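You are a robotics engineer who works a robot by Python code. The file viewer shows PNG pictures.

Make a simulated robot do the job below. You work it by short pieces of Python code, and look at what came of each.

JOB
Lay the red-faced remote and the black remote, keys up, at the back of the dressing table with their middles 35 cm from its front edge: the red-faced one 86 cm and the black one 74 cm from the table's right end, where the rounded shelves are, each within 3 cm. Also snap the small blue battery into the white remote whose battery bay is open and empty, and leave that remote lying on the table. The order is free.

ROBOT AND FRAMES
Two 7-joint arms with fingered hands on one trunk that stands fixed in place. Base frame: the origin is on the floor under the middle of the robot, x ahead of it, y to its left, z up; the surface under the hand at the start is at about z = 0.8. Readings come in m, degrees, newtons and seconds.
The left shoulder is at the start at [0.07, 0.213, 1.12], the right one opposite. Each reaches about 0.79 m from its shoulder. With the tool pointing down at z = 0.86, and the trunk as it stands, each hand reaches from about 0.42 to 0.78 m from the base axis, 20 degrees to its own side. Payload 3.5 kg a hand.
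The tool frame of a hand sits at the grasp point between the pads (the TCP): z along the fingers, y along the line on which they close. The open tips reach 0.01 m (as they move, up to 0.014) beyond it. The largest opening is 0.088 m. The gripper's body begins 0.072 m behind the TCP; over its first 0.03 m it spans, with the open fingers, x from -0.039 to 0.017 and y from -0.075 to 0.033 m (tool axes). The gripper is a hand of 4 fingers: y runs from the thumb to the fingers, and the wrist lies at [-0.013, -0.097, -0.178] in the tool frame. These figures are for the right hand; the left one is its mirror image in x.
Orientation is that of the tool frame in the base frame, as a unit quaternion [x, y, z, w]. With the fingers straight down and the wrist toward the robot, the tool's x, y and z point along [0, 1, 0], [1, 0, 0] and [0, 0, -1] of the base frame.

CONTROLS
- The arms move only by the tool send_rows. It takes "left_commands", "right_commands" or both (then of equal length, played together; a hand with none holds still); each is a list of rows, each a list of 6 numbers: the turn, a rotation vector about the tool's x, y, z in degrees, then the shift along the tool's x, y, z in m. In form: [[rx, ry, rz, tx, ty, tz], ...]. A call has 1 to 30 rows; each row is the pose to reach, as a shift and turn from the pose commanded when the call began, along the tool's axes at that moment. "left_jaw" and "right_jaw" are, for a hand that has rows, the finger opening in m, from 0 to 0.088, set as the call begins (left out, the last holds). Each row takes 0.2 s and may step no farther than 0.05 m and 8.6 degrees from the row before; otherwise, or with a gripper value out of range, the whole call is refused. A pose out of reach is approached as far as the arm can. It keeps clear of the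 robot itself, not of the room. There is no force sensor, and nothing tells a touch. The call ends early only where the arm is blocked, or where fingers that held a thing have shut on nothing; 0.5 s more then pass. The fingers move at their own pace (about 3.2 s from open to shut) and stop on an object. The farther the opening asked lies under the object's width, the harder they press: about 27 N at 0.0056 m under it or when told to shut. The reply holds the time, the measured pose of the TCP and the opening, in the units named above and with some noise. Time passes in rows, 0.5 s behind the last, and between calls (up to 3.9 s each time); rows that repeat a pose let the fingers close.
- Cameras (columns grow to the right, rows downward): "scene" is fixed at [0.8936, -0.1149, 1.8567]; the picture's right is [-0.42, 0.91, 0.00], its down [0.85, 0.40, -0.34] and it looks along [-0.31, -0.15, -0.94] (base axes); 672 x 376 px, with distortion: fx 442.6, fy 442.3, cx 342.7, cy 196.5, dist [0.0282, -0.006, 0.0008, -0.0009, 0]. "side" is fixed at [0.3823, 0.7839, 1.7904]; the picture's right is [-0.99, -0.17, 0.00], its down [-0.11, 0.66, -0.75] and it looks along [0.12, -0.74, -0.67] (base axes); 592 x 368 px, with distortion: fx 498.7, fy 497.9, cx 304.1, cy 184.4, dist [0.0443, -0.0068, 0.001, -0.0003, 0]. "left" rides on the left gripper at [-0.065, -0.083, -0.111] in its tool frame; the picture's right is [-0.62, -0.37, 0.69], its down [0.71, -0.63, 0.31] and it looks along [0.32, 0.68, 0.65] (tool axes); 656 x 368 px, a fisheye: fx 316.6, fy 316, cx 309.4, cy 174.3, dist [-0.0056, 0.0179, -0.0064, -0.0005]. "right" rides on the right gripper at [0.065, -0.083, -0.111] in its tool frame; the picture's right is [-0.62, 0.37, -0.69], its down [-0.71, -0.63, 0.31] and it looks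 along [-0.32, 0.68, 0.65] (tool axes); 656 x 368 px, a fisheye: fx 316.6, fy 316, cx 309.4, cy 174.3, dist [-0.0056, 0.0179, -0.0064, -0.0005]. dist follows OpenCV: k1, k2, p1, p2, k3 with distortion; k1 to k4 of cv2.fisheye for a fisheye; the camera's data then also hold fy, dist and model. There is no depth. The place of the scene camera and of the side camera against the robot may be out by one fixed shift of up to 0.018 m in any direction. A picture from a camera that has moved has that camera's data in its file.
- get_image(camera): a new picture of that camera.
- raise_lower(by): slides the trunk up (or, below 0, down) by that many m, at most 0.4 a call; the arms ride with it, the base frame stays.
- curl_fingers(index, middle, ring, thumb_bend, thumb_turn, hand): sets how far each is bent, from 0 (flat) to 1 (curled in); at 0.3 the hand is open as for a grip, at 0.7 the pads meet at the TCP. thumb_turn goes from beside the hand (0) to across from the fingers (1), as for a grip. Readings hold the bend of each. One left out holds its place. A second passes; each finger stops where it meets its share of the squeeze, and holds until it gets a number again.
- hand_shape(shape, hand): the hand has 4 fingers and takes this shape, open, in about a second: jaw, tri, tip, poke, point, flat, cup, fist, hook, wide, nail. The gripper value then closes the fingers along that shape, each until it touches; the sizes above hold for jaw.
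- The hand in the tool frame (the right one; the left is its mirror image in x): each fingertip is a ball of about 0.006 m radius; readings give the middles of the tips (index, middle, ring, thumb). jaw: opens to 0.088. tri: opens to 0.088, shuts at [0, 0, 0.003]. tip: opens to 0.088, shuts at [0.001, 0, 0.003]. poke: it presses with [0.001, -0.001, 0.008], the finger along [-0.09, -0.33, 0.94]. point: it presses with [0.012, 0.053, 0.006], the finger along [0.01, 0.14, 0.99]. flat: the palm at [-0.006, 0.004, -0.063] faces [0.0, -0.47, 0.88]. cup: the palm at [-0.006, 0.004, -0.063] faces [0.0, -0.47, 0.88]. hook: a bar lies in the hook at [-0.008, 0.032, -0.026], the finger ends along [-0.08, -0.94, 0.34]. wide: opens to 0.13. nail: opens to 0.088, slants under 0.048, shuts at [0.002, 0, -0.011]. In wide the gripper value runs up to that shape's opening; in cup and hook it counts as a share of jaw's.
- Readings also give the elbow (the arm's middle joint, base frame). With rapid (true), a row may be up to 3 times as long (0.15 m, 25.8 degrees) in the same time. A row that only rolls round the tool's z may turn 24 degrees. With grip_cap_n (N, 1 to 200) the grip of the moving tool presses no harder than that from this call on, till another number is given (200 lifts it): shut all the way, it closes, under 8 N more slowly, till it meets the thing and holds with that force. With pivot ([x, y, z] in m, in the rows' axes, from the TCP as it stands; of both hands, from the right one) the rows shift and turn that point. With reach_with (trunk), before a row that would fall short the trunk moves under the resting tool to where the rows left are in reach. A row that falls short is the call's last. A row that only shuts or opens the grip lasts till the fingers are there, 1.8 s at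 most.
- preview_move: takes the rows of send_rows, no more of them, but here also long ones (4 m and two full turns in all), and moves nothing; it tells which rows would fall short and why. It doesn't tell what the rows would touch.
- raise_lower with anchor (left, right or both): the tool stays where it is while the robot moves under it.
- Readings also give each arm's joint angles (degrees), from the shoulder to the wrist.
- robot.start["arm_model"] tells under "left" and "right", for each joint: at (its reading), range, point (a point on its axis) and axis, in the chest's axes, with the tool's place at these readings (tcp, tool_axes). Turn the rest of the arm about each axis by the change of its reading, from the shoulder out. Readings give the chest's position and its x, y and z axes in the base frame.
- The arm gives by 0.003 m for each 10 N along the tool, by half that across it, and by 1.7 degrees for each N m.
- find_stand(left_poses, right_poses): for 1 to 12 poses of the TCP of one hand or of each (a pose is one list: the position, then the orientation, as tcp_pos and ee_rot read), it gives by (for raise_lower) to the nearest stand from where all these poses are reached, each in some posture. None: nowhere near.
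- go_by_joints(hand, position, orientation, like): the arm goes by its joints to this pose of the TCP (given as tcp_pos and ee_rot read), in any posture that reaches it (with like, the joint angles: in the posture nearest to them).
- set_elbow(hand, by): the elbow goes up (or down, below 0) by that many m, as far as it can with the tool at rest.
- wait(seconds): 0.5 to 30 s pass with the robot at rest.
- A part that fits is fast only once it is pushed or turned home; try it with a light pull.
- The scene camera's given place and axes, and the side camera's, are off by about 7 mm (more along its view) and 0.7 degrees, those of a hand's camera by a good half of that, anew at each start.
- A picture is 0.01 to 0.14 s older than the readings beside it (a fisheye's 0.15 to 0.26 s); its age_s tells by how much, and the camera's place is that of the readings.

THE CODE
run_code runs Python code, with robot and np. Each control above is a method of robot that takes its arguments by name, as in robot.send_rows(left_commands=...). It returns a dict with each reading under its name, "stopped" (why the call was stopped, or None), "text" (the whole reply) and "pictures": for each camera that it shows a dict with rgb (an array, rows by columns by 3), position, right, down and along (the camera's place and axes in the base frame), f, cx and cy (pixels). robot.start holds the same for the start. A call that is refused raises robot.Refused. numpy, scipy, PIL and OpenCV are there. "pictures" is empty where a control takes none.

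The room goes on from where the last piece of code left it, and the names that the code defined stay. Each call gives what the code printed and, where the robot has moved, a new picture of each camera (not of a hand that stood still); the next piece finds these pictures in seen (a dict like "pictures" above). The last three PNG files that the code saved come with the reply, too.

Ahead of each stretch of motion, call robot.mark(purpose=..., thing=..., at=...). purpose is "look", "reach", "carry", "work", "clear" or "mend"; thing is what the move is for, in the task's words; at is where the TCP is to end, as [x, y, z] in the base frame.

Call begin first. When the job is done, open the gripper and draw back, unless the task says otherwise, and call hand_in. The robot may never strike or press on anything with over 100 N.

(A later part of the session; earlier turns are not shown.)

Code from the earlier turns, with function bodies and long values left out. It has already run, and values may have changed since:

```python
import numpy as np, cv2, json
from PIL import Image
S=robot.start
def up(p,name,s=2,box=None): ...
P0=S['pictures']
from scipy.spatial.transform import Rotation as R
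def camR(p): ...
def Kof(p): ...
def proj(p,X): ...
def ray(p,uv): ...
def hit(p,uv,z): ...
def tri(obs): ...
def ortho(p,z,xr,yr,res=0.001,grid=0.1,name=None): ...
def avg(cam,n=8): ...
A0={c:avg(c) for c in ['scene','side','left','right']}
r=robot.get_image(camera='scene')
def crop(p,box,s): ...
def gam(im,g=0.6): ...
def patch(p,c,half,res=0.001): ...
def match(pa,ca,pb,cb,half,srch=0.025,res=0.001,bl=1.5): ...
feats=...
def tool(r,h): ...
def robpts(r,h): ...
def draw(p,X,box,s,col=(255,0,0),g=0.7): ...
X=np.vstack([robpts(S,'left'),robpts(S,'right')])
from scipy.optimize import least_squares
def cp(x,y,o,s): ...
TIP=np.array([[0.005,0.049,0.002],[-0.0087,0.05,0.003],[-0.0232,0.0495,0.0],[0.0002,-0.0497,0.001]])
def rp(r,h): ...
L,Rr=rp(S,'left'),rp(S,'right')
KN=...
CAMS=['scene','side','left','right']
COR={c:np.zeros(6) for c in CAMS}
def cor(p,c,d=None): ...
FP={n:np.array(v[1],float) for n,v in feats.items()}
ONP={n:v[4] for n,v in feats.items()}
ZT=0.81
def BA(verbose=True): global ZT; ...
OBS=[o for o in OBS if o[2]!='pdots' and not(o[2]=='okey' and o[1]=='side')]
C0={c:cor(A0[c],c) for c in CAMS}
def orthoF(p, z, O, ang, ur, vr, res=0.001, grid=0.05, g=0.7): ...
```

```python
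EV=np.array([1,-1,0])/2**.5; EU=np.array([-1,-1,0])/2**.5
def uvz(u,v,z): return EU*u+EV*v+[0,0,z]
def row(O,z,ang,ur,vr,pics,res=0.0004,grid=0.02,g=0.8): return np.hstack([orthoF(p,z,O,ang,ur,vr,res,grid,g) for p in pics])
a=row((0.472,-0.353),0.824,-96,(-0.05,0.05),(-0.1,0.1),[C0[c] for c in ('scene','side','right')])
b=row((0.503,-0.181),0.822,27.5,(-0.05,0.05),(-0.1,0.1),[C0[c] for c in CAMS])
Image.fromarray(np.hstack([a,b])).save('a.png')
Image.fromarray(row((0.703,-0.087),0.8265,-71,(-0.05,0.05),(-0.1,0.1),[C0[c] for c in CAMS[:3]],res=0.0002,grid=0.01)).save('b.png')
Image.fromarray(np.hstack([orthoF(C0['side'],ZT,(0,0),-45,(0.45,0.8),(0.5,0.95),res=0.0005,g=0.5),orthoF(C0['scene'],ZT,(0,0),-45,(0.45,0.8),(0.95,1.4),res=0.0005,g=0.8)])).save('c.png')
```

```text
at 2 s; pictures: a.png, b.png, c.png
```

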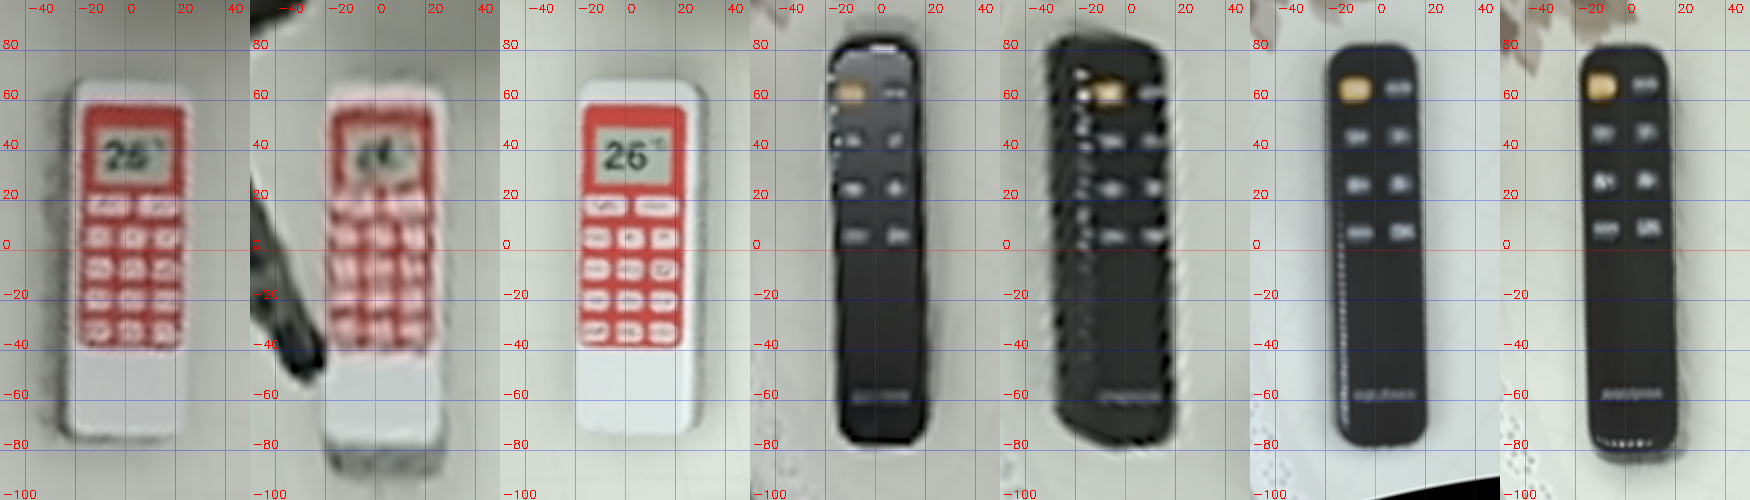

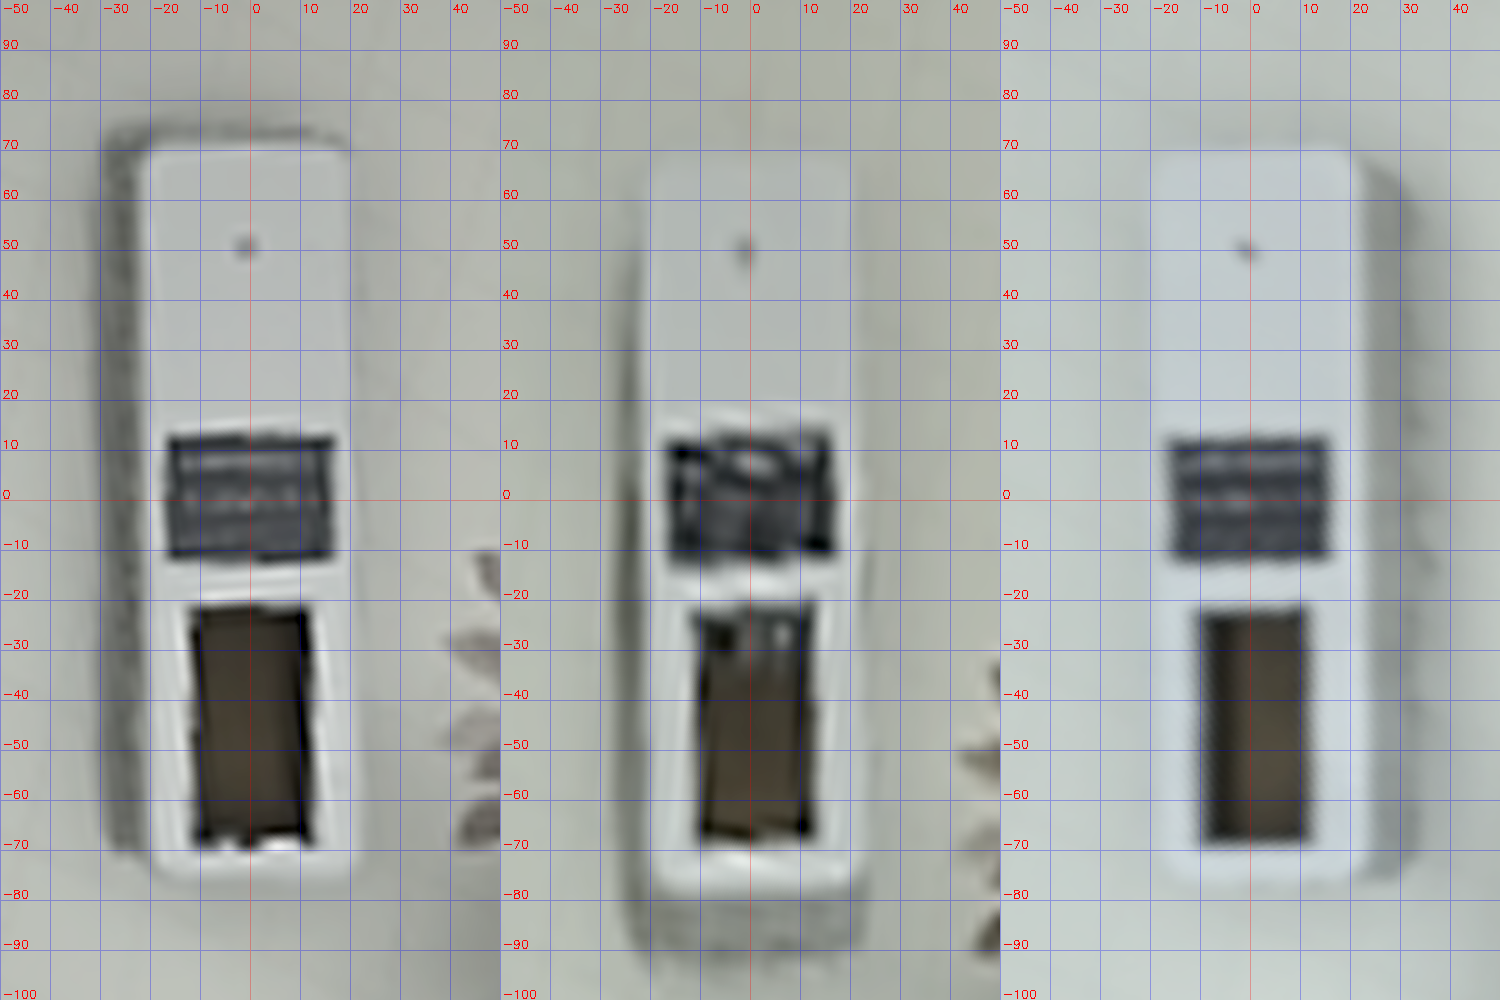

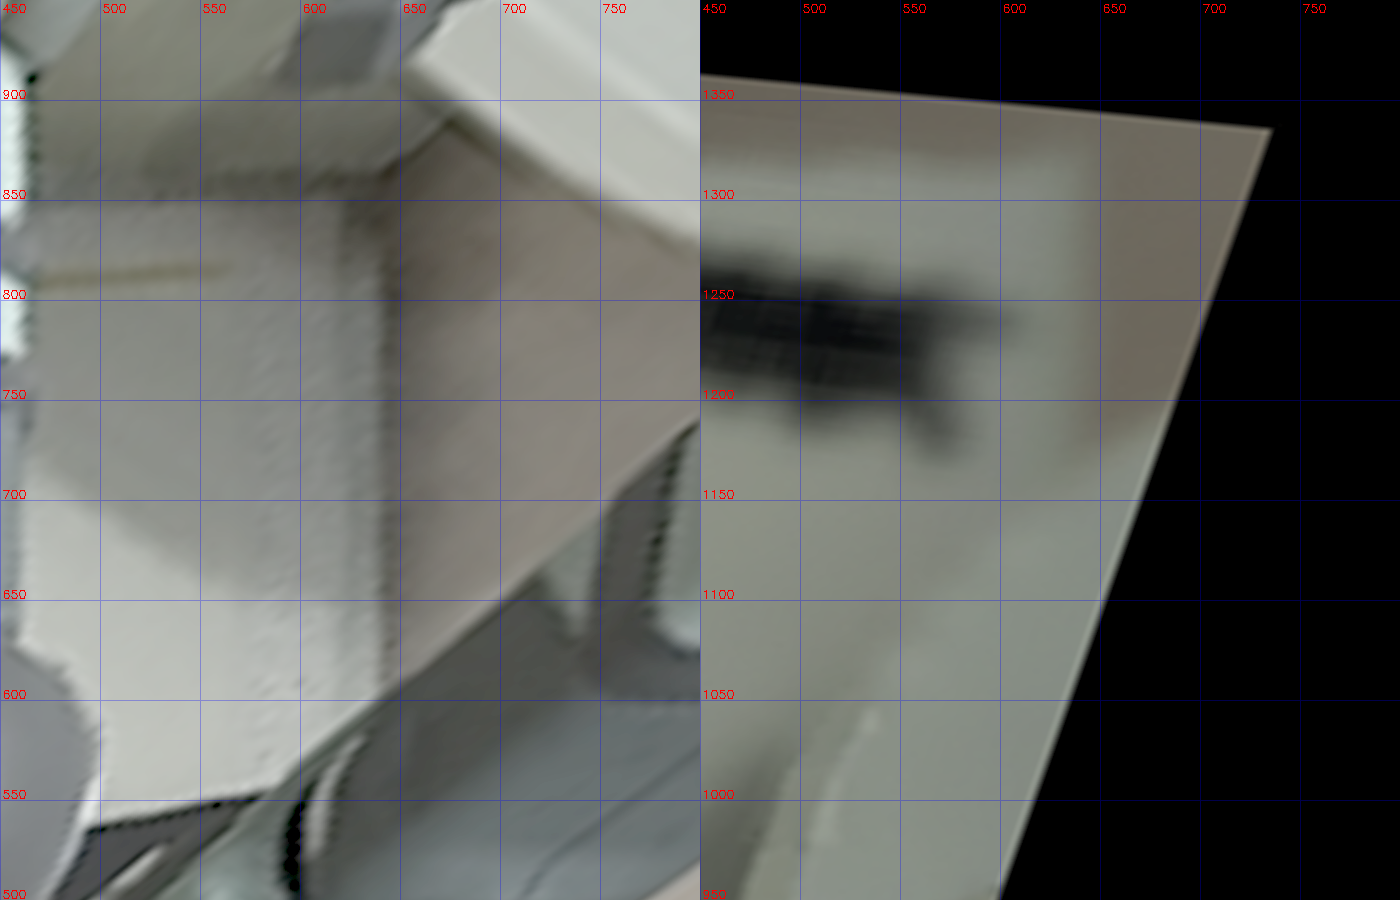

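```python
from scipy.spatial.transform import Slerp
def Rdown(yaw,pitch=0,roll=0):
    a=np.radians(yaw); y=np.array([np.cos(a),np.sin(a),0]); z=np.array([0,0,-1.]); x=np.cross(y,z)
    return R.from_matrix(np.c_[x,y,z])*R.from_euler('xy',[pitch,roll],degrees=True)
print(Rdown(0).as_quat())
AM=S['arm_model']
def FK(h,q,chest=None):
    m=AM[h]; pts=np.array(m['point']); ax=np.array(m['axis']); Rm=np.eye(3); t=np.zeros(3); out=[]
    for i in range(7):
        out.append(Rm@pts[i]+t)
        Ri=R.from_rotvec(ax[i]/np.linalg.norm(ax[i])*np.radians(q[i]-m['at'][i])).as_matrix()
        t=t+Rm@(pts[i]-Ri@pts[i]); Rm=Rm@Ri
    Cp=np.array(S['chest position']) if chest is None else np.array(chest); Ca=np.array(S['chest axes']).T
    return Cp+Ca@(Rm@np.array(m['tcp'])+t),R.from_matrix(Ca@Rm@np.array(m['tool_axes']).T),Cp+np.array(out)@Ca.T
print(FK('right',S['right_joint angles'])[:1],FK('right',S['right_joint angles'])[1].as_quat())
def IK(h,p,Q,q0,chest=None):
    rg=np.array(AM[h]['range'])
    def f(q):
        a,b,_=FK(h,q,chest); return np.r_[(a-p)*1000,np.degrees((b*Q.inv()).as_rotvec())*3,(q-q0)*0.02]
    s=least_squares(f,np.clip(q0,rg[:,0]+2.1,rg[:,1]-2.1),bounds=(rg[:,0]+2,rg[:,1]-2))
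    return s.x,np.linalg.norm(s.fun[:6])
RED=np.array([0.4698,-0.3502,0.815]); BLK=np.array([0.5055,-0.1814,0.815]); BAT=FP['bat'].copy(); BAY=np.array([0.6878,-0.0446,0.8265])
TR=uvz(0.64-0.86,0.75,0.815); TB=uvz(0.64-0.74,0.75,0.815); print(TR,TB,BAT)
q=np.array(S['right_joint angles'])
for n,p,y in [('red',RED,-6),('TR',TR,45),('blk',BLK,118.8),('TB',TB,45),('bat',BAT,45),('bay',BAY,19),('blk-',BLK,-61.2),('TB',TB,45)]:
    q,e=IK('right',p,Rdown(y),q); J=FK('right',q)[2]
    print(n,np.round(q),round(e,1),'elbow',J[3],'v',np.round(J[3:6]@EV,3), robot.find_stand(right_poses=[list(p)+list(Rdown(y).as_quat())])['text'])
```

```text
[0.7071 0.7071 0.     0.    ]
(array([ 0.3787, -0.3743,  1.0921]),) [0.707  0.7072 0.0003 0.0006]
[ 0.6859 -0.3748  0.815 ] [ 0.601  -0.4596  0.815 ] [ 0.6515 -0.227   0.8106]
red [120.   1. -37. 116. -38.  28. -11.] 0.0 elbow [ 0.3376 -0.2325  1.2475] v [0.403 0.508 0.513] by: 0.0
TR [ 81.  26.  41.  11.  -0. -57. -80.] 18.3 elbow [ 0.3366 -0.3254  1.0574] v [0.468 0.673 0.736] by: None
blk [ 109.   20.   15.   71.  -16.  -61. -116.] 0.0 elbow [ 0.3452 -0.303   1.184 ] v [0.458 0.566 0.582] by: -0.1
TB [ 87.  43.  39.  26.  -1. -61. -89.] 0.1 elbow [ 0.2981 -0.3978  1.086 ] v [0.492 0.7   0.763] by: None
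bat [ 98.  29.  41.  56.  11. -29. -79.] 0.0 elbow [ 0.3388 -0.3363  1.1354] v [0.477 0.599 0.634] by: -0.1
bay [ 95.   2.  50.  46.  31.  -8. -48.] 0.0 elbow [ 0.3665 -0.1983  1.1296] v [0.399 0.459 0.487] by: 0.0
blk- [107.   7.  47.  94.  79.   7.  55.] 0.0 elbow [ 0.3586 -0.2248  1.1891] v [0.413 0.353 0.389] by: 0.0
TB [ 86.  42.  35.  25. -10. -61. -81.] 0.1 elbow [ 0.2973 -0.3979  1.0816] v [0.492 0.7   0.762] by: None
at 2 s; pictures: scene, side
```

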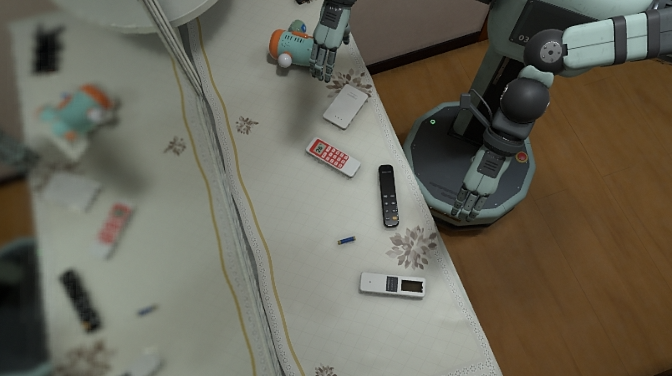

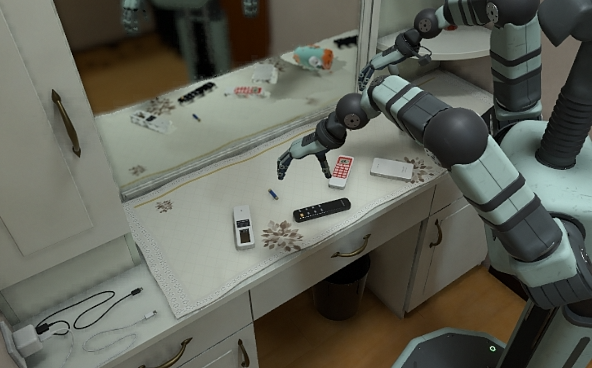

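```python
from scipy.interpolate import PchipInterpolator
CMD={h:(np.array(S[h+'_tcp_pos']),Rdown(0)) for h in('left','right')}
LAST=S; LOG=[]
def path(h,wps,v=0.035,w=6.5,start=None,n=None,ease=True):
    p0,Q0=start or CMD[h]
    Ps=np.array([p0]+[np.array(a,float) for a,_ in wps]); Qs=[Q0]+[b for _,b in wps]
    rv=np.array([(Q0.inv()*q).as_rotvec() for q in Qs])
    d=[max(np.linalg.norm(Ps[i+1]-Ps[i])/v,np.degrees((Qs[i].inv()*Qs[i+1]).magnitude())/w,1e-3) for i in range(len(wps))]
    s=np.r_[0,np.cumsum(d)]
    N=n or int(min(30,max(1,np.ceil(s[-1]*(1.25 if ease else 1)))))
    t=np.arange(1,N+1)/N
    if ease and N>2:
        a=0.2; vm=1/(1-a); t=np.where(t<a,vm*t*t/(2*a),np.where(t>1-a,1-vm*(1-t)**2/(2*a),vm*(t-a/2)))
    F=PchipInterpolator(s,np.c_[Ps,rv])(t*s[-1])
    return [(f[:3],Q0*R.from_rotvec(f[3:])) for f in F]
def rows(h,poses):
    p0,Q0=CMD[h]
    return [[float(x) for x in np.r_[np.degrees((Q0.inv()*Q).as_rotvec()),Q0.inv().apply(p-p0)]] for p,Q in poses]
def yawof(Q): y=Q.apply([0,1,0]); return np.degrees(np.arctan2(y[1],y[0]))
def rep(r,h):
    global LAST; LAST=r; LOG.append(r)
    t,Q=tool(r,h)
    print('t',r['time'],'stopped',r['stopped'],h,t,'err mm',np.round((t-CMD[h][0])*1000,1),'rot err',np.round(np.degrees((CMD[h][1].inv()*Q).as_rotvec()),2),'open',r[h+'_opening'],'q',r[h+'_joint angles'],'chest',r['chest position'])
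    print('  tips',r[h+'_fingertips'],'bend',r[h+'_bend'])
def send(h,poses,jaw=None,**kw):
    a={h+'_commands':rows(h,poses)}
    if jaw is not None: a[h+'_jaw']=jaw
    r=robot.send_rows(**a,**kw); CMD[h]=poses[-1]; rep(r,h)
    if r['stopped']: print(r['text'])
    return r
def prev(h,poses): 
    r=robot.preview_move(**{h+'_commands':rows(h,poses)}); print(r['text']); return r
for y in (0,10,15,20,25,30):
    print(y,[robot.find_stand(right_poses=[list(p+[0,0,0.006])+list(Rdown(y).as_quat())])['text'] for p in (TR,TB)])
LP=(np.array([0.68,0.12,0.89]),Rdown(-30))
prev('left',path('left',[LP]))
Z=np.array([0,0,1.])
prev('right',[(RED+Z*.006,Rdown(-6)),(RED+Z*.05,Rdown(-6)),(TR+Z*.05,Rdown(10)),(TR+Z*.006,Rdown(10)),(TR+Z*.05,Rdown(10))])
```

```text
0 ['by: -0.1', 'by: -0.1']
10 ['by: -0.1', 'by: -0.1']
15 ['by: None', 'by: -0.1']
20 ['by: None', 'by: -0.1']
25 ['by: None', 'by: -0.1']
30 ['by: None', 'by: -0.1']
every row is in reach
left fingertips at the last pose, as now bent (base frame): [[0.719, 0.093, 0.889], [0.727, 0.104, 0.888], [0.734, 0.116, 0.891], [0.636, 0.146, 0.89]]
every row is in reach
right fingertips at the last pose, as now bent (base frame): [[0.732, -0.361, 0.863], [0.736, -0.374, 0.862], [0.738, -0.388, 0.865], [0.636, -0.383, 0.864]]
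at 2 s; pictures: scene, side
```

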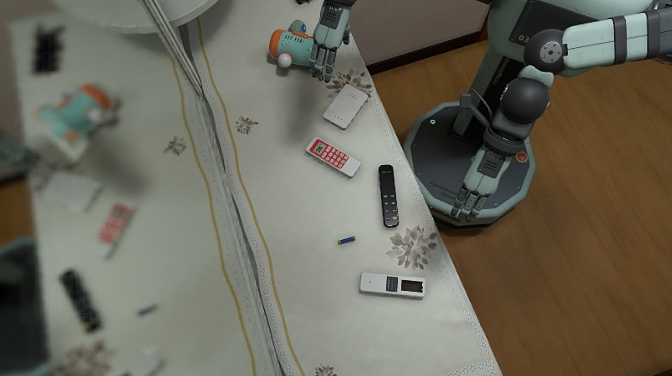

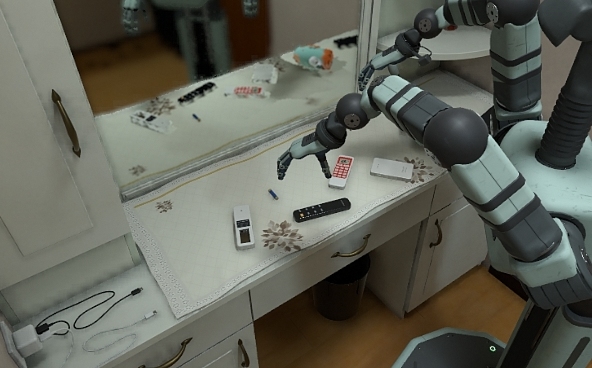

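```python
robot.mark(purpose='clear',thing='left hand out of the way of the black remote and the white remote',at=LP[0].tolist())
r=send('left',path('left',[LP])); RL1=r
A1={'left':avg('left',10)}
print(A1['left']['position'])
up(A1['left'],'a.png',2.5)
u=proj(cor(A1['left'],'left'),BAY)[0].astype(int); print(u)
Image.fromarray(gam(crop(A1['left'],(u[0]-45,u[1]-45,u[0]+45,u[1]+45),12),0.5)).save('b.png')
```

```text
t 5.1 stopped None left [0.6808 0.1202 0.8904] err mm [0.8 0.2 0.4] rot err [-0.02  0.26  0.16] open 0.0877 q [110.2, 13.6, 36.5, 61.7, 17.1, -19.1, -50.2] chest [0.0044, 0.0002, 1.1193]
  tips [[-0.0052, 0.0488, 0.0013], [0.009, 0.0498, 0.0034], [0.0232, 0.0489, 0.0005], [-0.0001, -0.0495, 0.0008]] bend [0.3, 0.3, 0.3, 0.3, 0.97]
[0.5755 0.1064 0.9999]
[443  27]
Traceback (most recent call last):
  File "code11", line 8, in <module>
    Image.fromarray(gam(crop(A1['left'],(u[0]-45,u[1]-45,u[0]+45,u[1]+45),12),0.5)).save('b.png')
                        ~~~~^^^^^^^^^^^^^^^^^^^^^^^^^^^^^^^^^^^^^^^^^^^^^^^^^
  File "code4", line 4, in crop
    return cv2.resize(im[box[1]:box[3],box[0]:box[2]],None,fx=s,fy=s,interpolation=cv2.INTER_CUBIC)
           ~~~~~~~~~~^^^^^^^^^^^^^^^^^^^^^^^^^^^^^^^^^^^^^^^^^^^^^^^^^^^^^^^^^^^^^^^^^^^^^^^^^^^^^^
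cv2.error: OpenCV(4.12.0) /io/opencv/modules/imgproc/src/resize.cpp:4208: error: (-215:Assertion failed) !ssize.empty() in function 'resize'
at 5 s; pictures: scene, left, side, a.png
```

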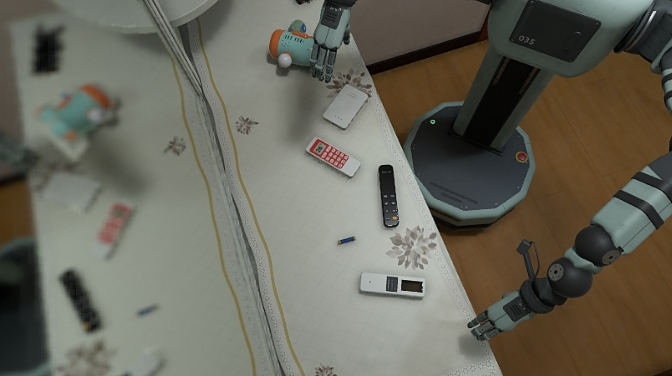

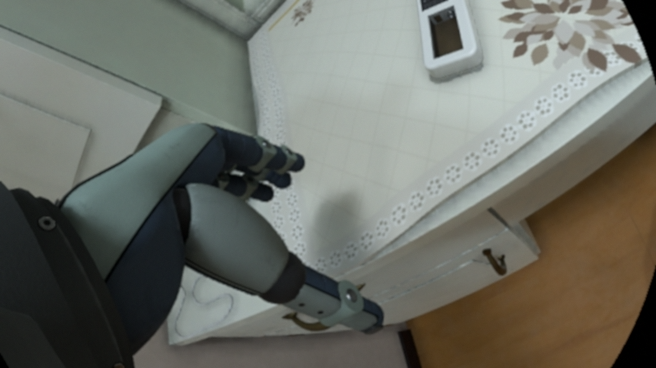

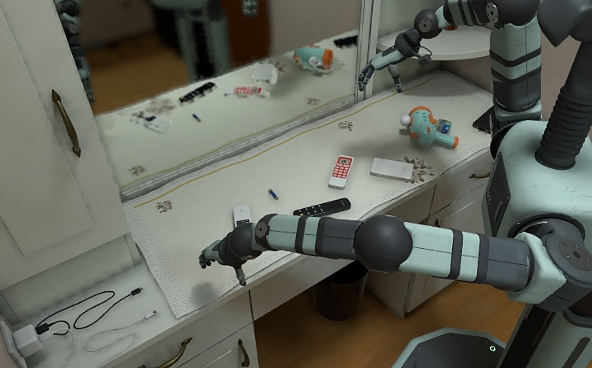

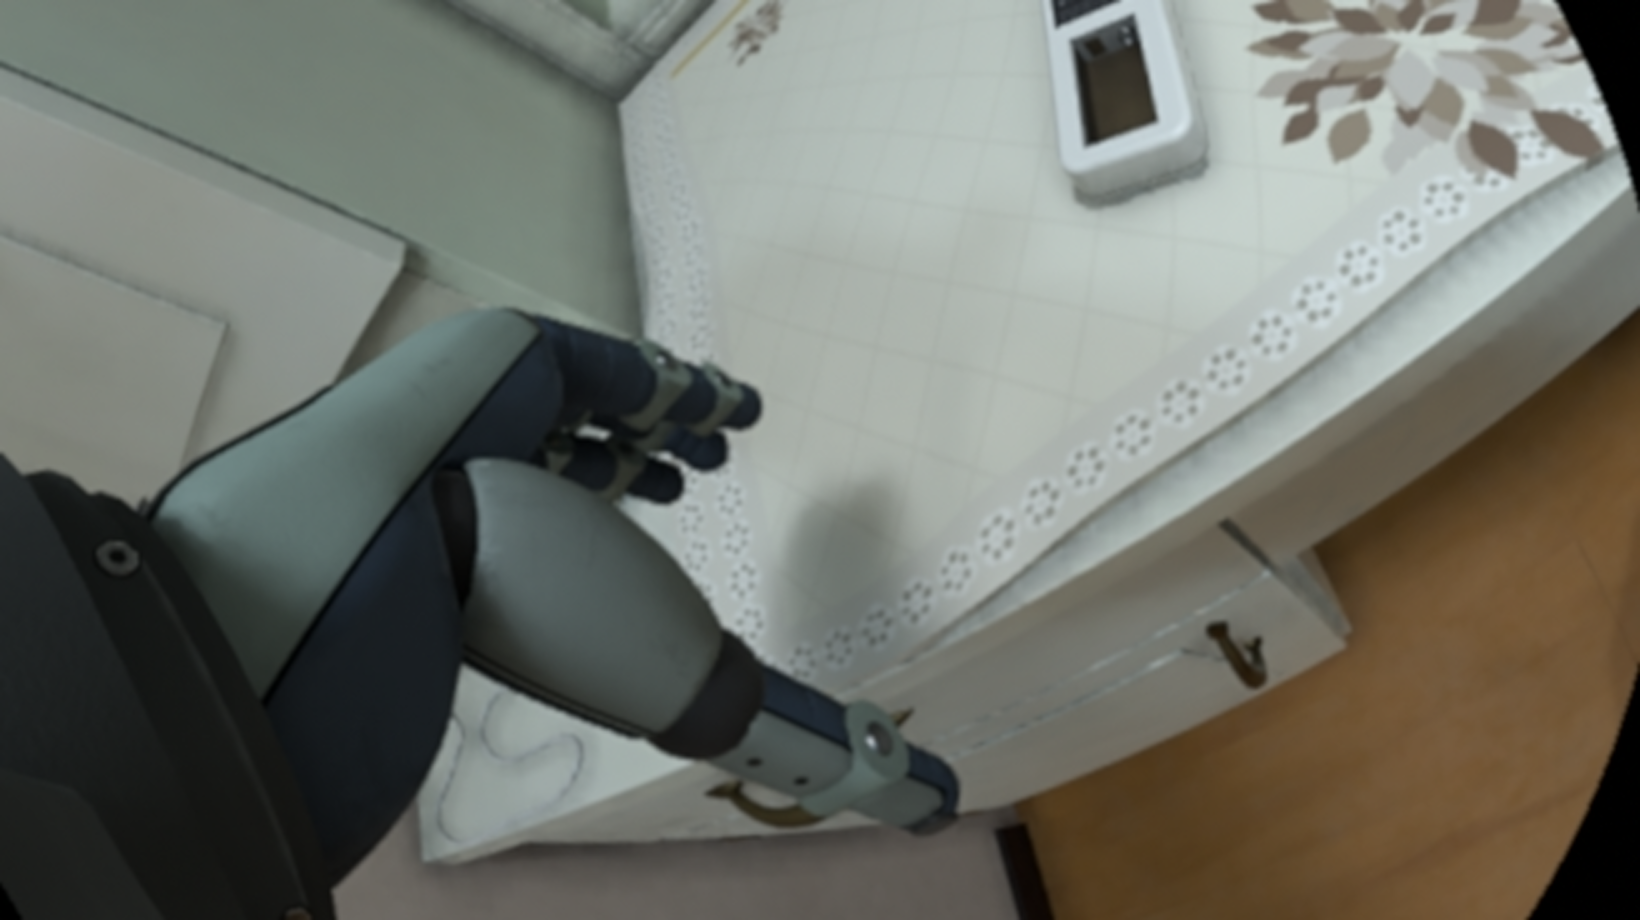

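```python
A1['scene']=avg('scene',3);A1['side']=avg('side',3)
Image.fromarray(gam(crop(A1['left'],(400,0,495,90),12),0.5)).save('a.png')
def addobs(pic,cam,names,ref=None,thr=0.8,srch=0.012):
    for n in names:
        h=HALF[n]; rp_,rc,_,ruv,_=[o for o in OBS if o[2]==n and (ref is None or o[1]==ref)][0]
        pr=cor(rp_,rc); c=hit(pr,ruv,FP[n][2])[0]; pb=cor(pic,cam)
        uv,sc=match(pr,c,pb,FP[n],h,srch=srch)
        print(n,cam,round(float(sc),2),None if uv is None else np.round((hit(pb,uv,FP[n][2])[0]-FP[n])[:2]*1000,1))
        if sc>thr: OBS.append((pic,cam,n,uv,0.4 if cam in('scene','side') else 0.5))
HALF={n:v[2] for n,v in feats.items()}
def newfeat(n,pic,cam,X,h,onp):
    FP[n]=np.array(X,float);HALF[n]=h;ONP[n]=onp;OBS.append((pic,cam,n,proj(cor(pic,cam),X)[0],0.4))
addobs(A1['left'],'left',['f1a','f1c','f1d','yend'],ref='left')
newfeat('f4',A1['scene'],'scene',uvz(0.088,0.765,ZT),0.035,1); addobs(A1['side'],'side',['f4'],thr=0.7,srch=0.02)
newfeat('f5',A1['scene'],'scene',uvz(0.145,0.48,ZT),0.02,1); addobs(A1['side'],'side',['f5'],thr=0.7,srch=0.02)
X=np.vstack([rp(RL1,'left'),rp(RL1,'right')])
Image.fromarray(draw(cor(A1['scene'],'scene'),X,(450,200,672,376),6)).save('b.png')
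Image.fromarray(draw(cor(A1['side'],'side'),X,(180,20,480,300),5)).save('c.png')
BA()
```

```text
f1a left 0.88 [0.1 2.6]
f1c left 0.0 [3.3 2.8]
f1d left 0.82 [-0.8  1.2]
yend left 0.95 [-4.1  3.1]
f4 side 0.96 [ 1.4 -0.6]
f5 side 0.94 [ 0. -1.]
cost 14.614104270651174 171 ZT 0.803656390679851 0.0009814181580338464
scene [-0.4182 -0.862  -0.2014] [ 8.9871 -2.886   8.6818]
side [-0.0457 -0.0923  0.5063] [-6.1446 11.6161  0.8669]
left [-0.4307 -0.1184 -0.0838] [ 1.1578  0.4202 -2.0034]
right [-0.2063 -0.1292 -0.1995] [ 1.7951  0.0474 -2.5582]
f1a [ 0.6246 -0.0604  0.8033] [0.9 0.9 0.9] [('scene', [0.1, 0.2]), ('side', [-0.2, 0.1]), ('left', [-0.2, 0.1]), ('right', [0.1, 0.1]), ('left', [0.2, -0.3])]
f1b [ 0.6098 -0.106   0.8037] [1.  0.9 1.1] [('scene', [-0.1, -0.0]), ('side', [-0.0, -0.1]), ('left', [-0.0, 0.2]), ('right', [0.1, 0.0])]
f1c [ 0.5698 -0.0765  0.8037] [1.  0.9 1.1] [('scene', [-0.1, -0.1]), ('side', [-0.1, -0.1]), ('left', [-0.1, 0.2]), ('right', [0.1, 0.1])]
f1d [ 0.5987 -0.0468  0.804 ] [0.9 0.9 0.9] [('scene', [-0.2, -0.4]), ('side', [0.0, -0.1]), ('left', [0.1, 0.2]), ('right', [-0.0, 0.0]), ('left', [-0.4, 0.2])]
f2 [ 0.9474 -0.1365  0.8038] [1.8 1.5 1.2] [('side', [-0.0, 0.1]), ('left', [0.1, -0.0])]
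yend [ 1.0203 -0.1243  0.8034] [1.9 1.5 1.2] [('side', [0.1, 0.2]), ('left', [0.0, 0.0]), ('left', [-0.3, -0.3])]
f3b [ 0.2251 -0.3974  0.8037] [1.7 1.8 1.2] [('scene', [-0.0, -0.1]), ('side', [-0.1, 0.1])]
bat [ 0.652  -0.2266  0.809 ] [1.1 1.  1.3] [('scene', [-0.1, 0.1]), ('side', [0.0, -0.1]), ('left', [0.1, 0.3]), ('right', [0.2, -0.1])]
hole [ 0.7202 -0.134   0.8244] [1.1 0.9 1.2] [('scene', [0.2, 0.1]), ('side', [-0.0, -0.0]), ('left', [0.1, -0.1]), ('right', [0.0, -0.0])]
label [ 0.704  -0.0878  0.8252] [1.1 0.9 1.3] [('scene', [0.0, -0.0]), ('side', [-0.1, -0.0]), ('left', [0.0, -0.0])]
okey [ 0.5546 -0.1422  0.8227] [1.  0.9 1.4] [('left', [0.1, -0.1]), ('scene', [-0.3, 0.2]), ('right', [-0.4, -0.2])]
bkeys [ 0.5141 -0.1762  0.8231] [1.  0.9 1.4] [('left', [0.0, -0.3]), ('scene', [0.4, 0.2]), ('right', [-0.3, 0.1])]
rkeys [ 0.4748 -0.3408  0.8233] [1.1 0.9 1.5] [('scene', [0.0, 0.0]), ('side', [-0.0, -0.0]), ('right', [-0.0, 0.0])]
rdisp [ 0.469  -0.3911  0.8225] [1.1 1.  1.7] [('scene', [-0.0, 0.1]), ('side', [0.1, -0.1]), ('right', [-0.0, -0.0])]
f4 [ 0.4798 -0.6037  0.8037] [1.6 2.  1.2] [('scene', [-0.0, 0.1]), ('side', [0.2, -0.0])]
f5 [ 0.2365 -0.4428  0.8037] [1.7 1.8 1.2] [('scene', [-0.0, -0.1]), ('side', [-0.0, 0.1])]
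[('scene', [-0.2, -0.0]), ('scene', [0.5, -0.3]), ('scene', [0.8, -0.7]), ('scene', [0.4, -0.3]), ('side', [-0.2, 0.2]), ('side', [0.1, -0.1]), ('side', [0.4, 0.4]), ('side', [-0.2, -0.6]), ('side', [1.2, 0.1]), ('left', [-0.3, 0.3]), ('left', [0.1, -1.1]), ('left', [0.4, 0.9]), ('left', [0.6, -1.0]), ('right', [0.5, 0.3]), ('right', [0.2, -0.9]), ('right', [-0.0, 0.9]), ('right', [-0.4, -2.5])]
at 5 s; pictures: a.png, b.png, c.png
```

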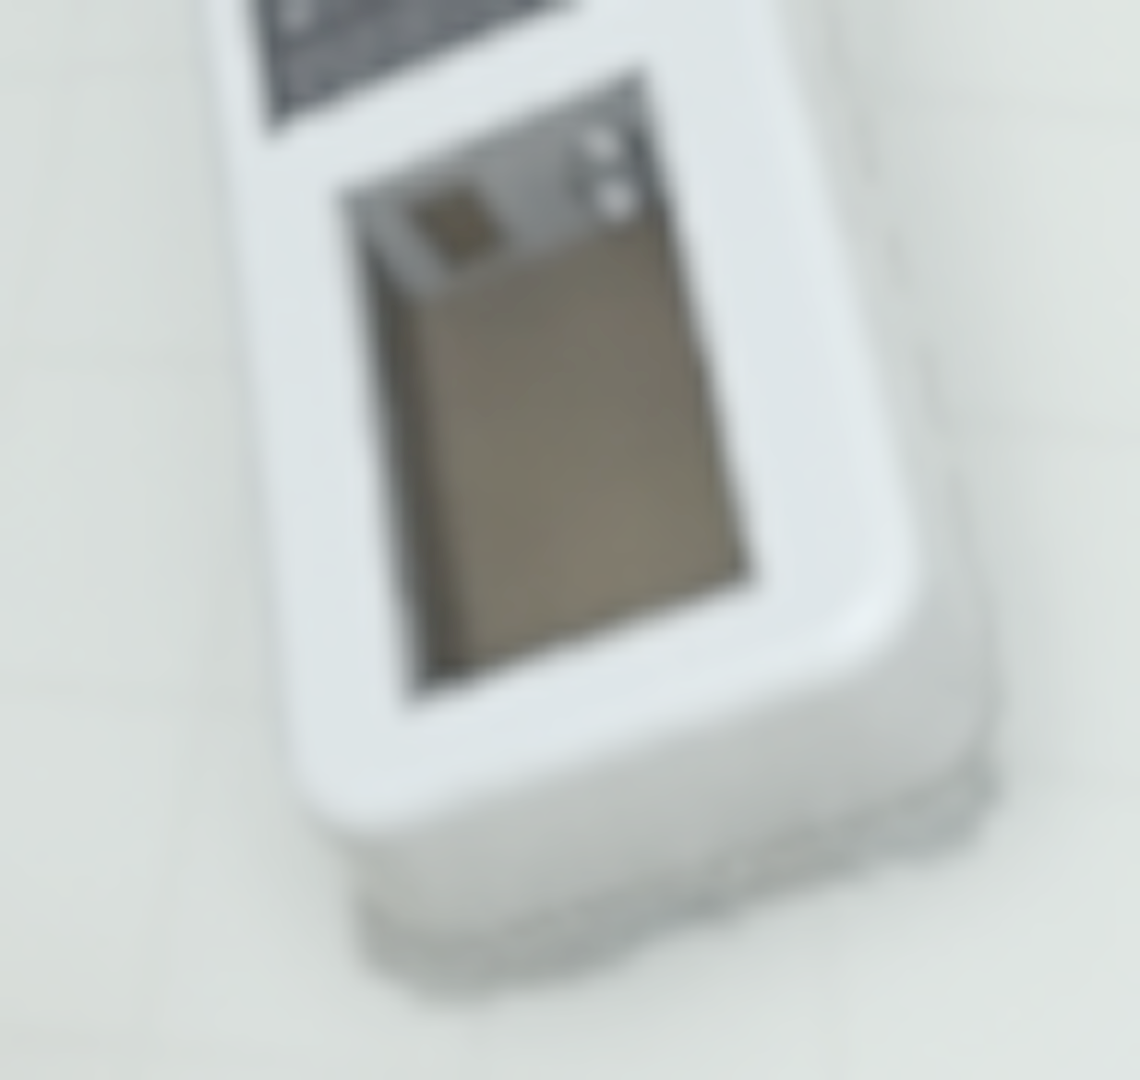

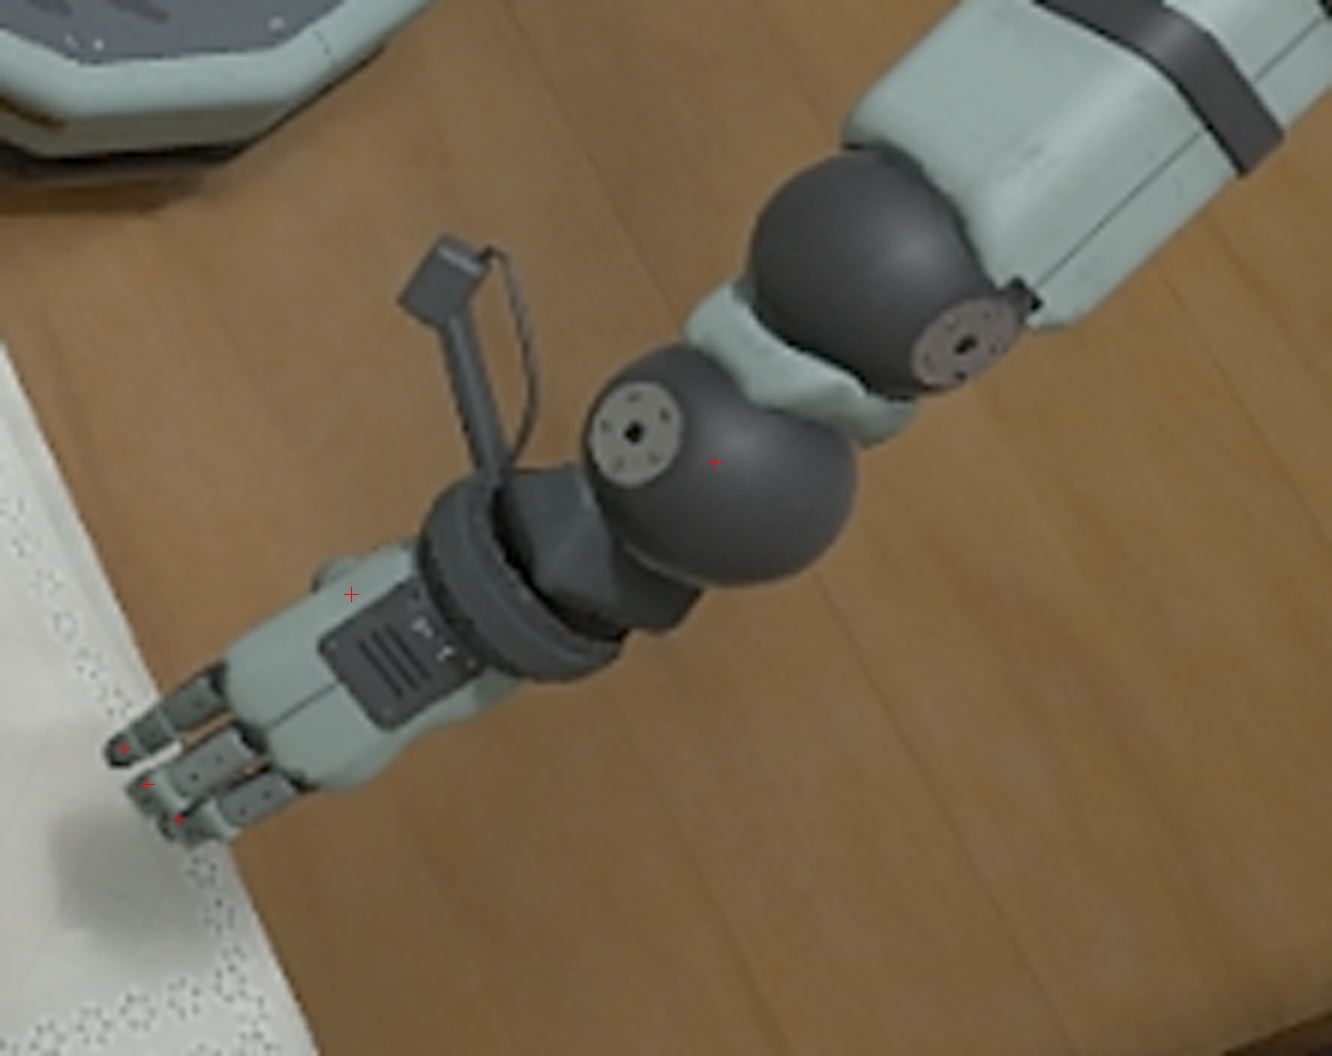

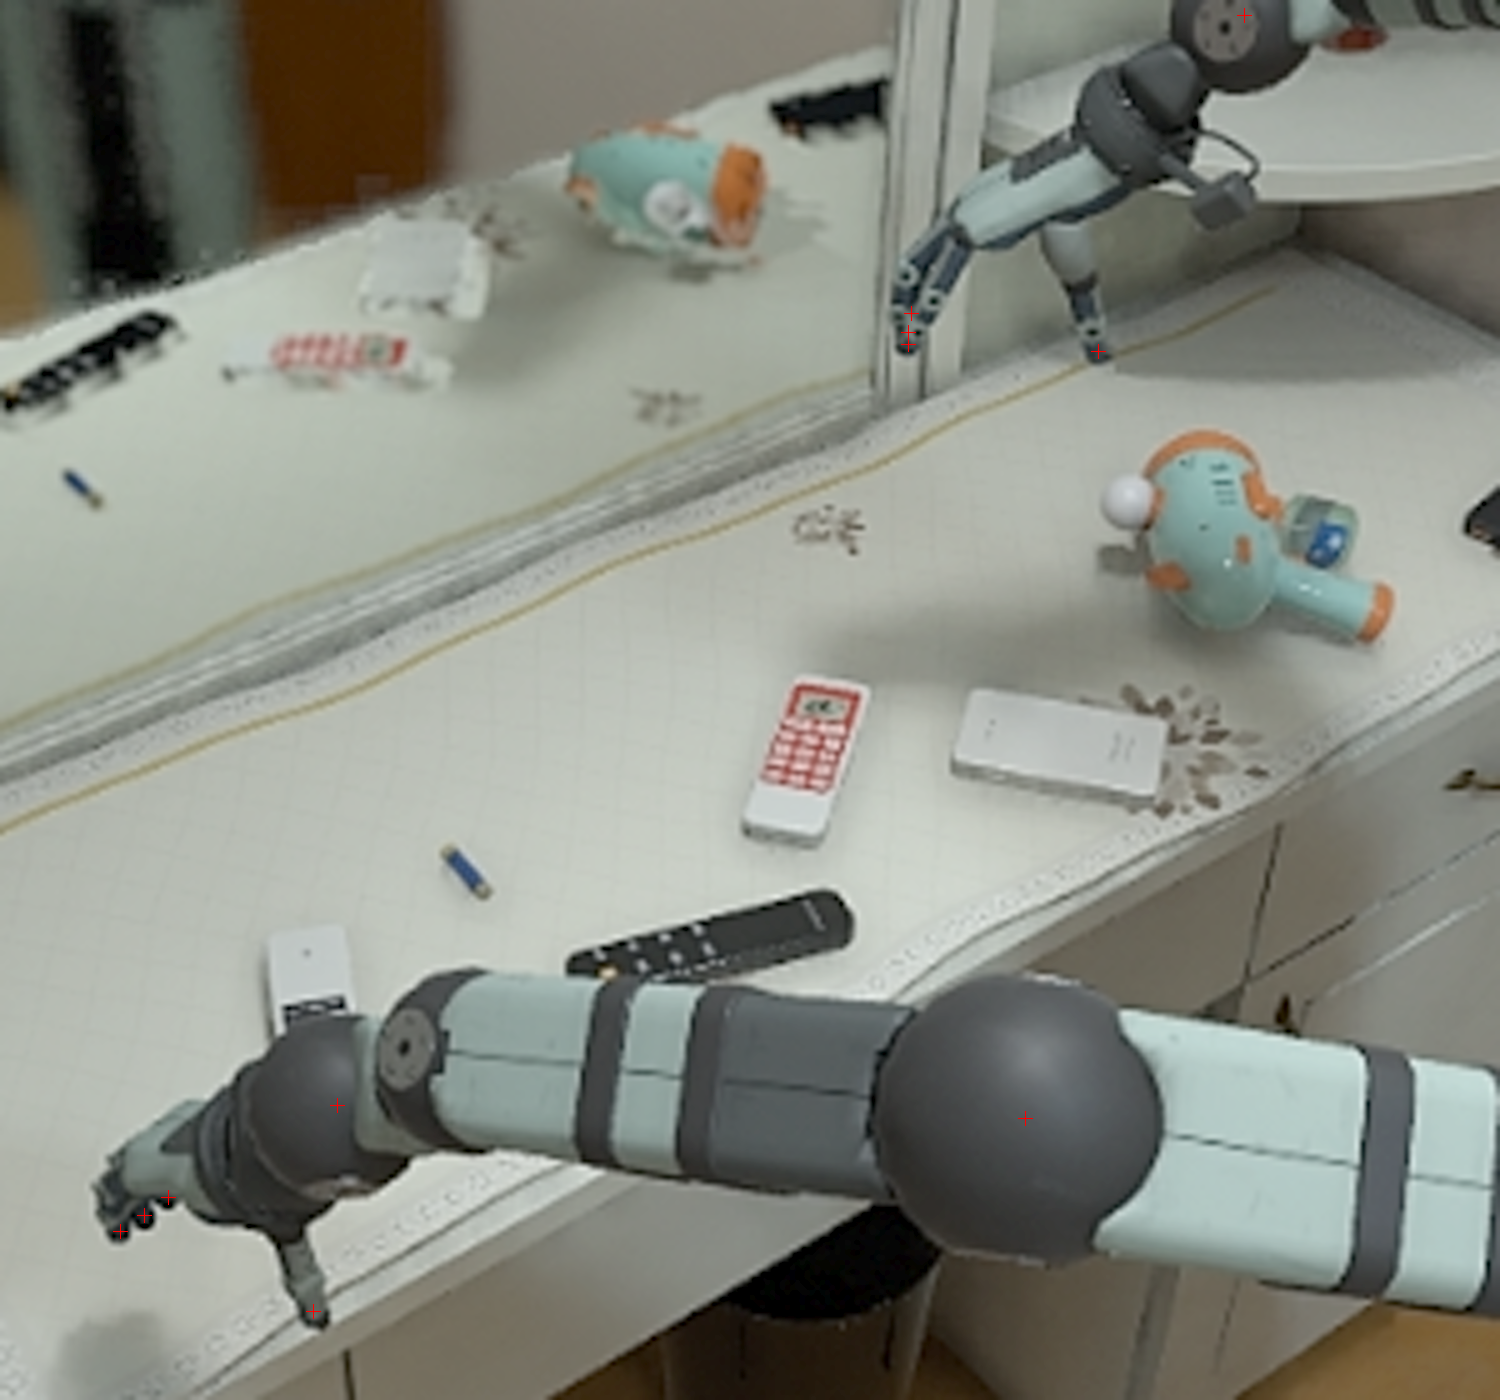

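```python
ZG=ZT+0.0158
Qr=Rdown(-6); G=np.array([0.4700,-0.3503,ZG])+Qr.apply([0.004,0,0])
robot.mark(purpose='reach',thing='red-faced remote',at=G.tolist())
r=send('right',path('right',[(G+Z*0.06,Qr),(G,Qr)]),jaw=0.068)
p=avg('right',4); RG=p
Image.fromarray(np.hstack([orthoF(cor(p,'right'),0.822,(0.47,-0.3503),-96,(-0.06,0.06),(-0.1,0.1),0.00025,0.01),orthoF(cor(avg('side',2),'side'),0.822,(0.47,-0.3503),-96,(-0.06,0.06),(-0.1,0.1),0.00025,0.01)])).save('a.png')
```

```text
t 8.2 stopped None right [ 0.473  -0.3448  0.8191] err mm [ 2.6  1.5 -0.4] rot err [ 0.09  0.24 -0.32] open 0.0681 q [120.1, -1.9, -38.2, 117.1, -39.9, 28.6, -10.1] chest [0.0038, -0.0009, 1.1209]
  tips [[0.0047, 0.0401, 0.0033], [-0.0093, 0.0399, 0.003], [-0.0233, 0.0411, -0.0002], [-0.0005, -0.0399, 0.0031]] bend [0.39, 0.39, 0.39, 0.39, 0.99]
at 8 s; pictures: scene, right, side, a.png
```

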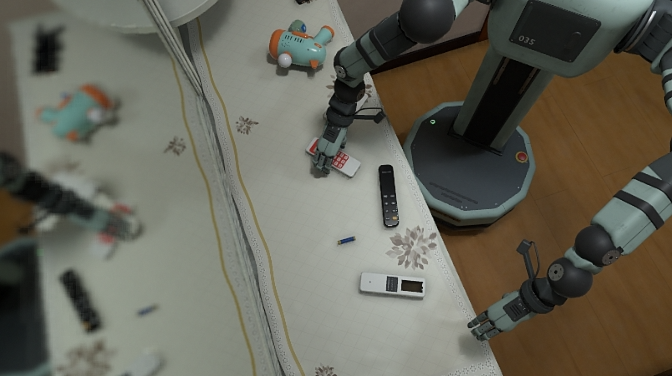

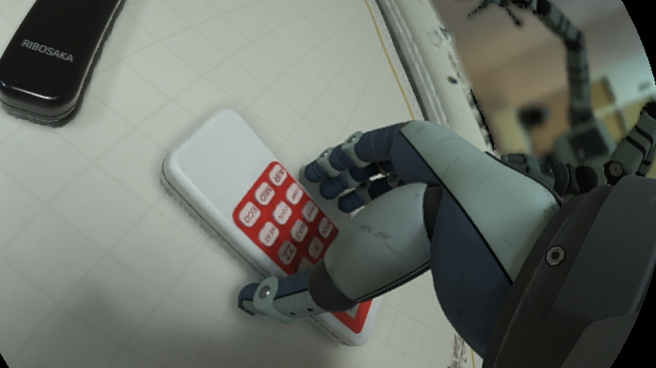

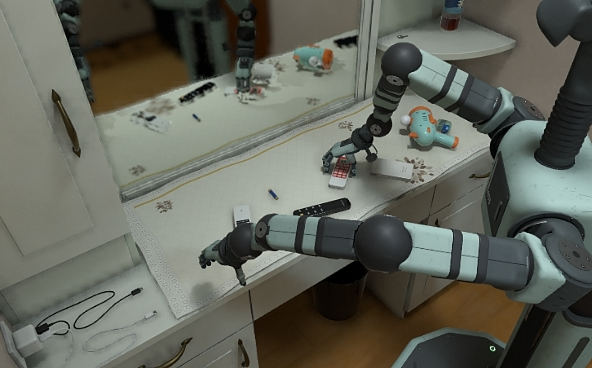

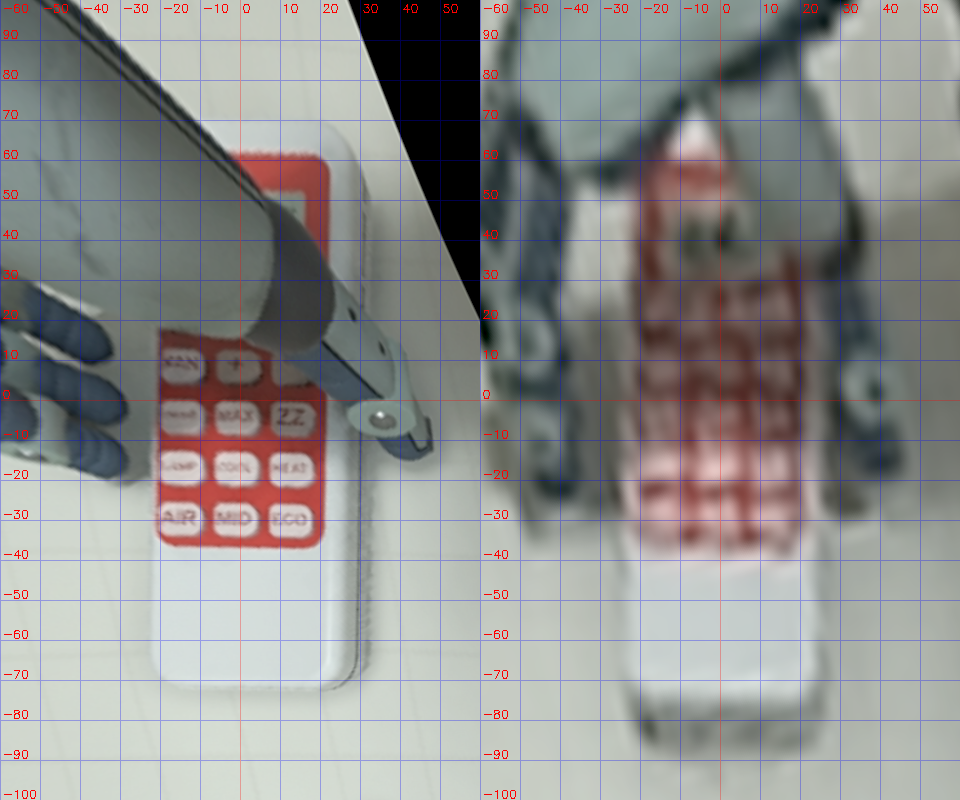

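```python
def camoff(r,h):
    t,Q=tool(r,h); p=r['pictures'][h]; return Q.inv().apply(p['position']-t),(Q.inv()*R.from_matrix(camR(p)))
for rr in [S]+LOG:
    for h in('left','right'):
        if h in rr['pictures']: a,b=camoff(rr,h); print(h,a,b.as_rotvec())
CO={h:camoff(S,h) for h in('left','right')}
def tcp_of(p,h='right'):
    Q=R.from_matrix(camR(p))*CO[h][1].inv(); return p['position']-Q.apply(CO[h][0]),Q
t,Q=tcp_of(RG); print(t,np.degrees((Qr.inv()*Q).as_rotvec()))
CMD['right']=(t,CMD['right'][1])
G2=np.array([G[0],G[1],0.8168])
r=send('right',[(G2,Qr)]*6,jaw=0.03,grip_cap_n=14)
```

```text
left [-0.0657 -0.0834 -0.1114] [-0.7843 -0.7659 -2.2418]
right [ 0.0643 -0.0839 -0.11  ] [-0.7834  0.7665  2.2403]
[ 0.4721 -0.3448  0.82  ] [ 0.0833  0.1299 -0.0096]
t 9.9 stopped None right [ 0.4701 -0.3462  0.8183] err mm [-0.3  0.1  1.5] rot err [ 0.09  0.24 -0.32] open 0.0437 q [119.7, -1.5, -38.2, 117.3, -40.2, 29.1, -10.7] chest [0.0038, -0.0009, 1.1209]
  tips [[0.0056, 0.0287, 0.0046], [-0.009, 0.0277, 0.0038], [-0.023, 0.0283, -0.0001], [0.0011, -0.0287, 0.0026]] bend [0.49, 0.5, 0.5, 0.51, 1.0]
at 10 s; pictures: scene, right, side
```

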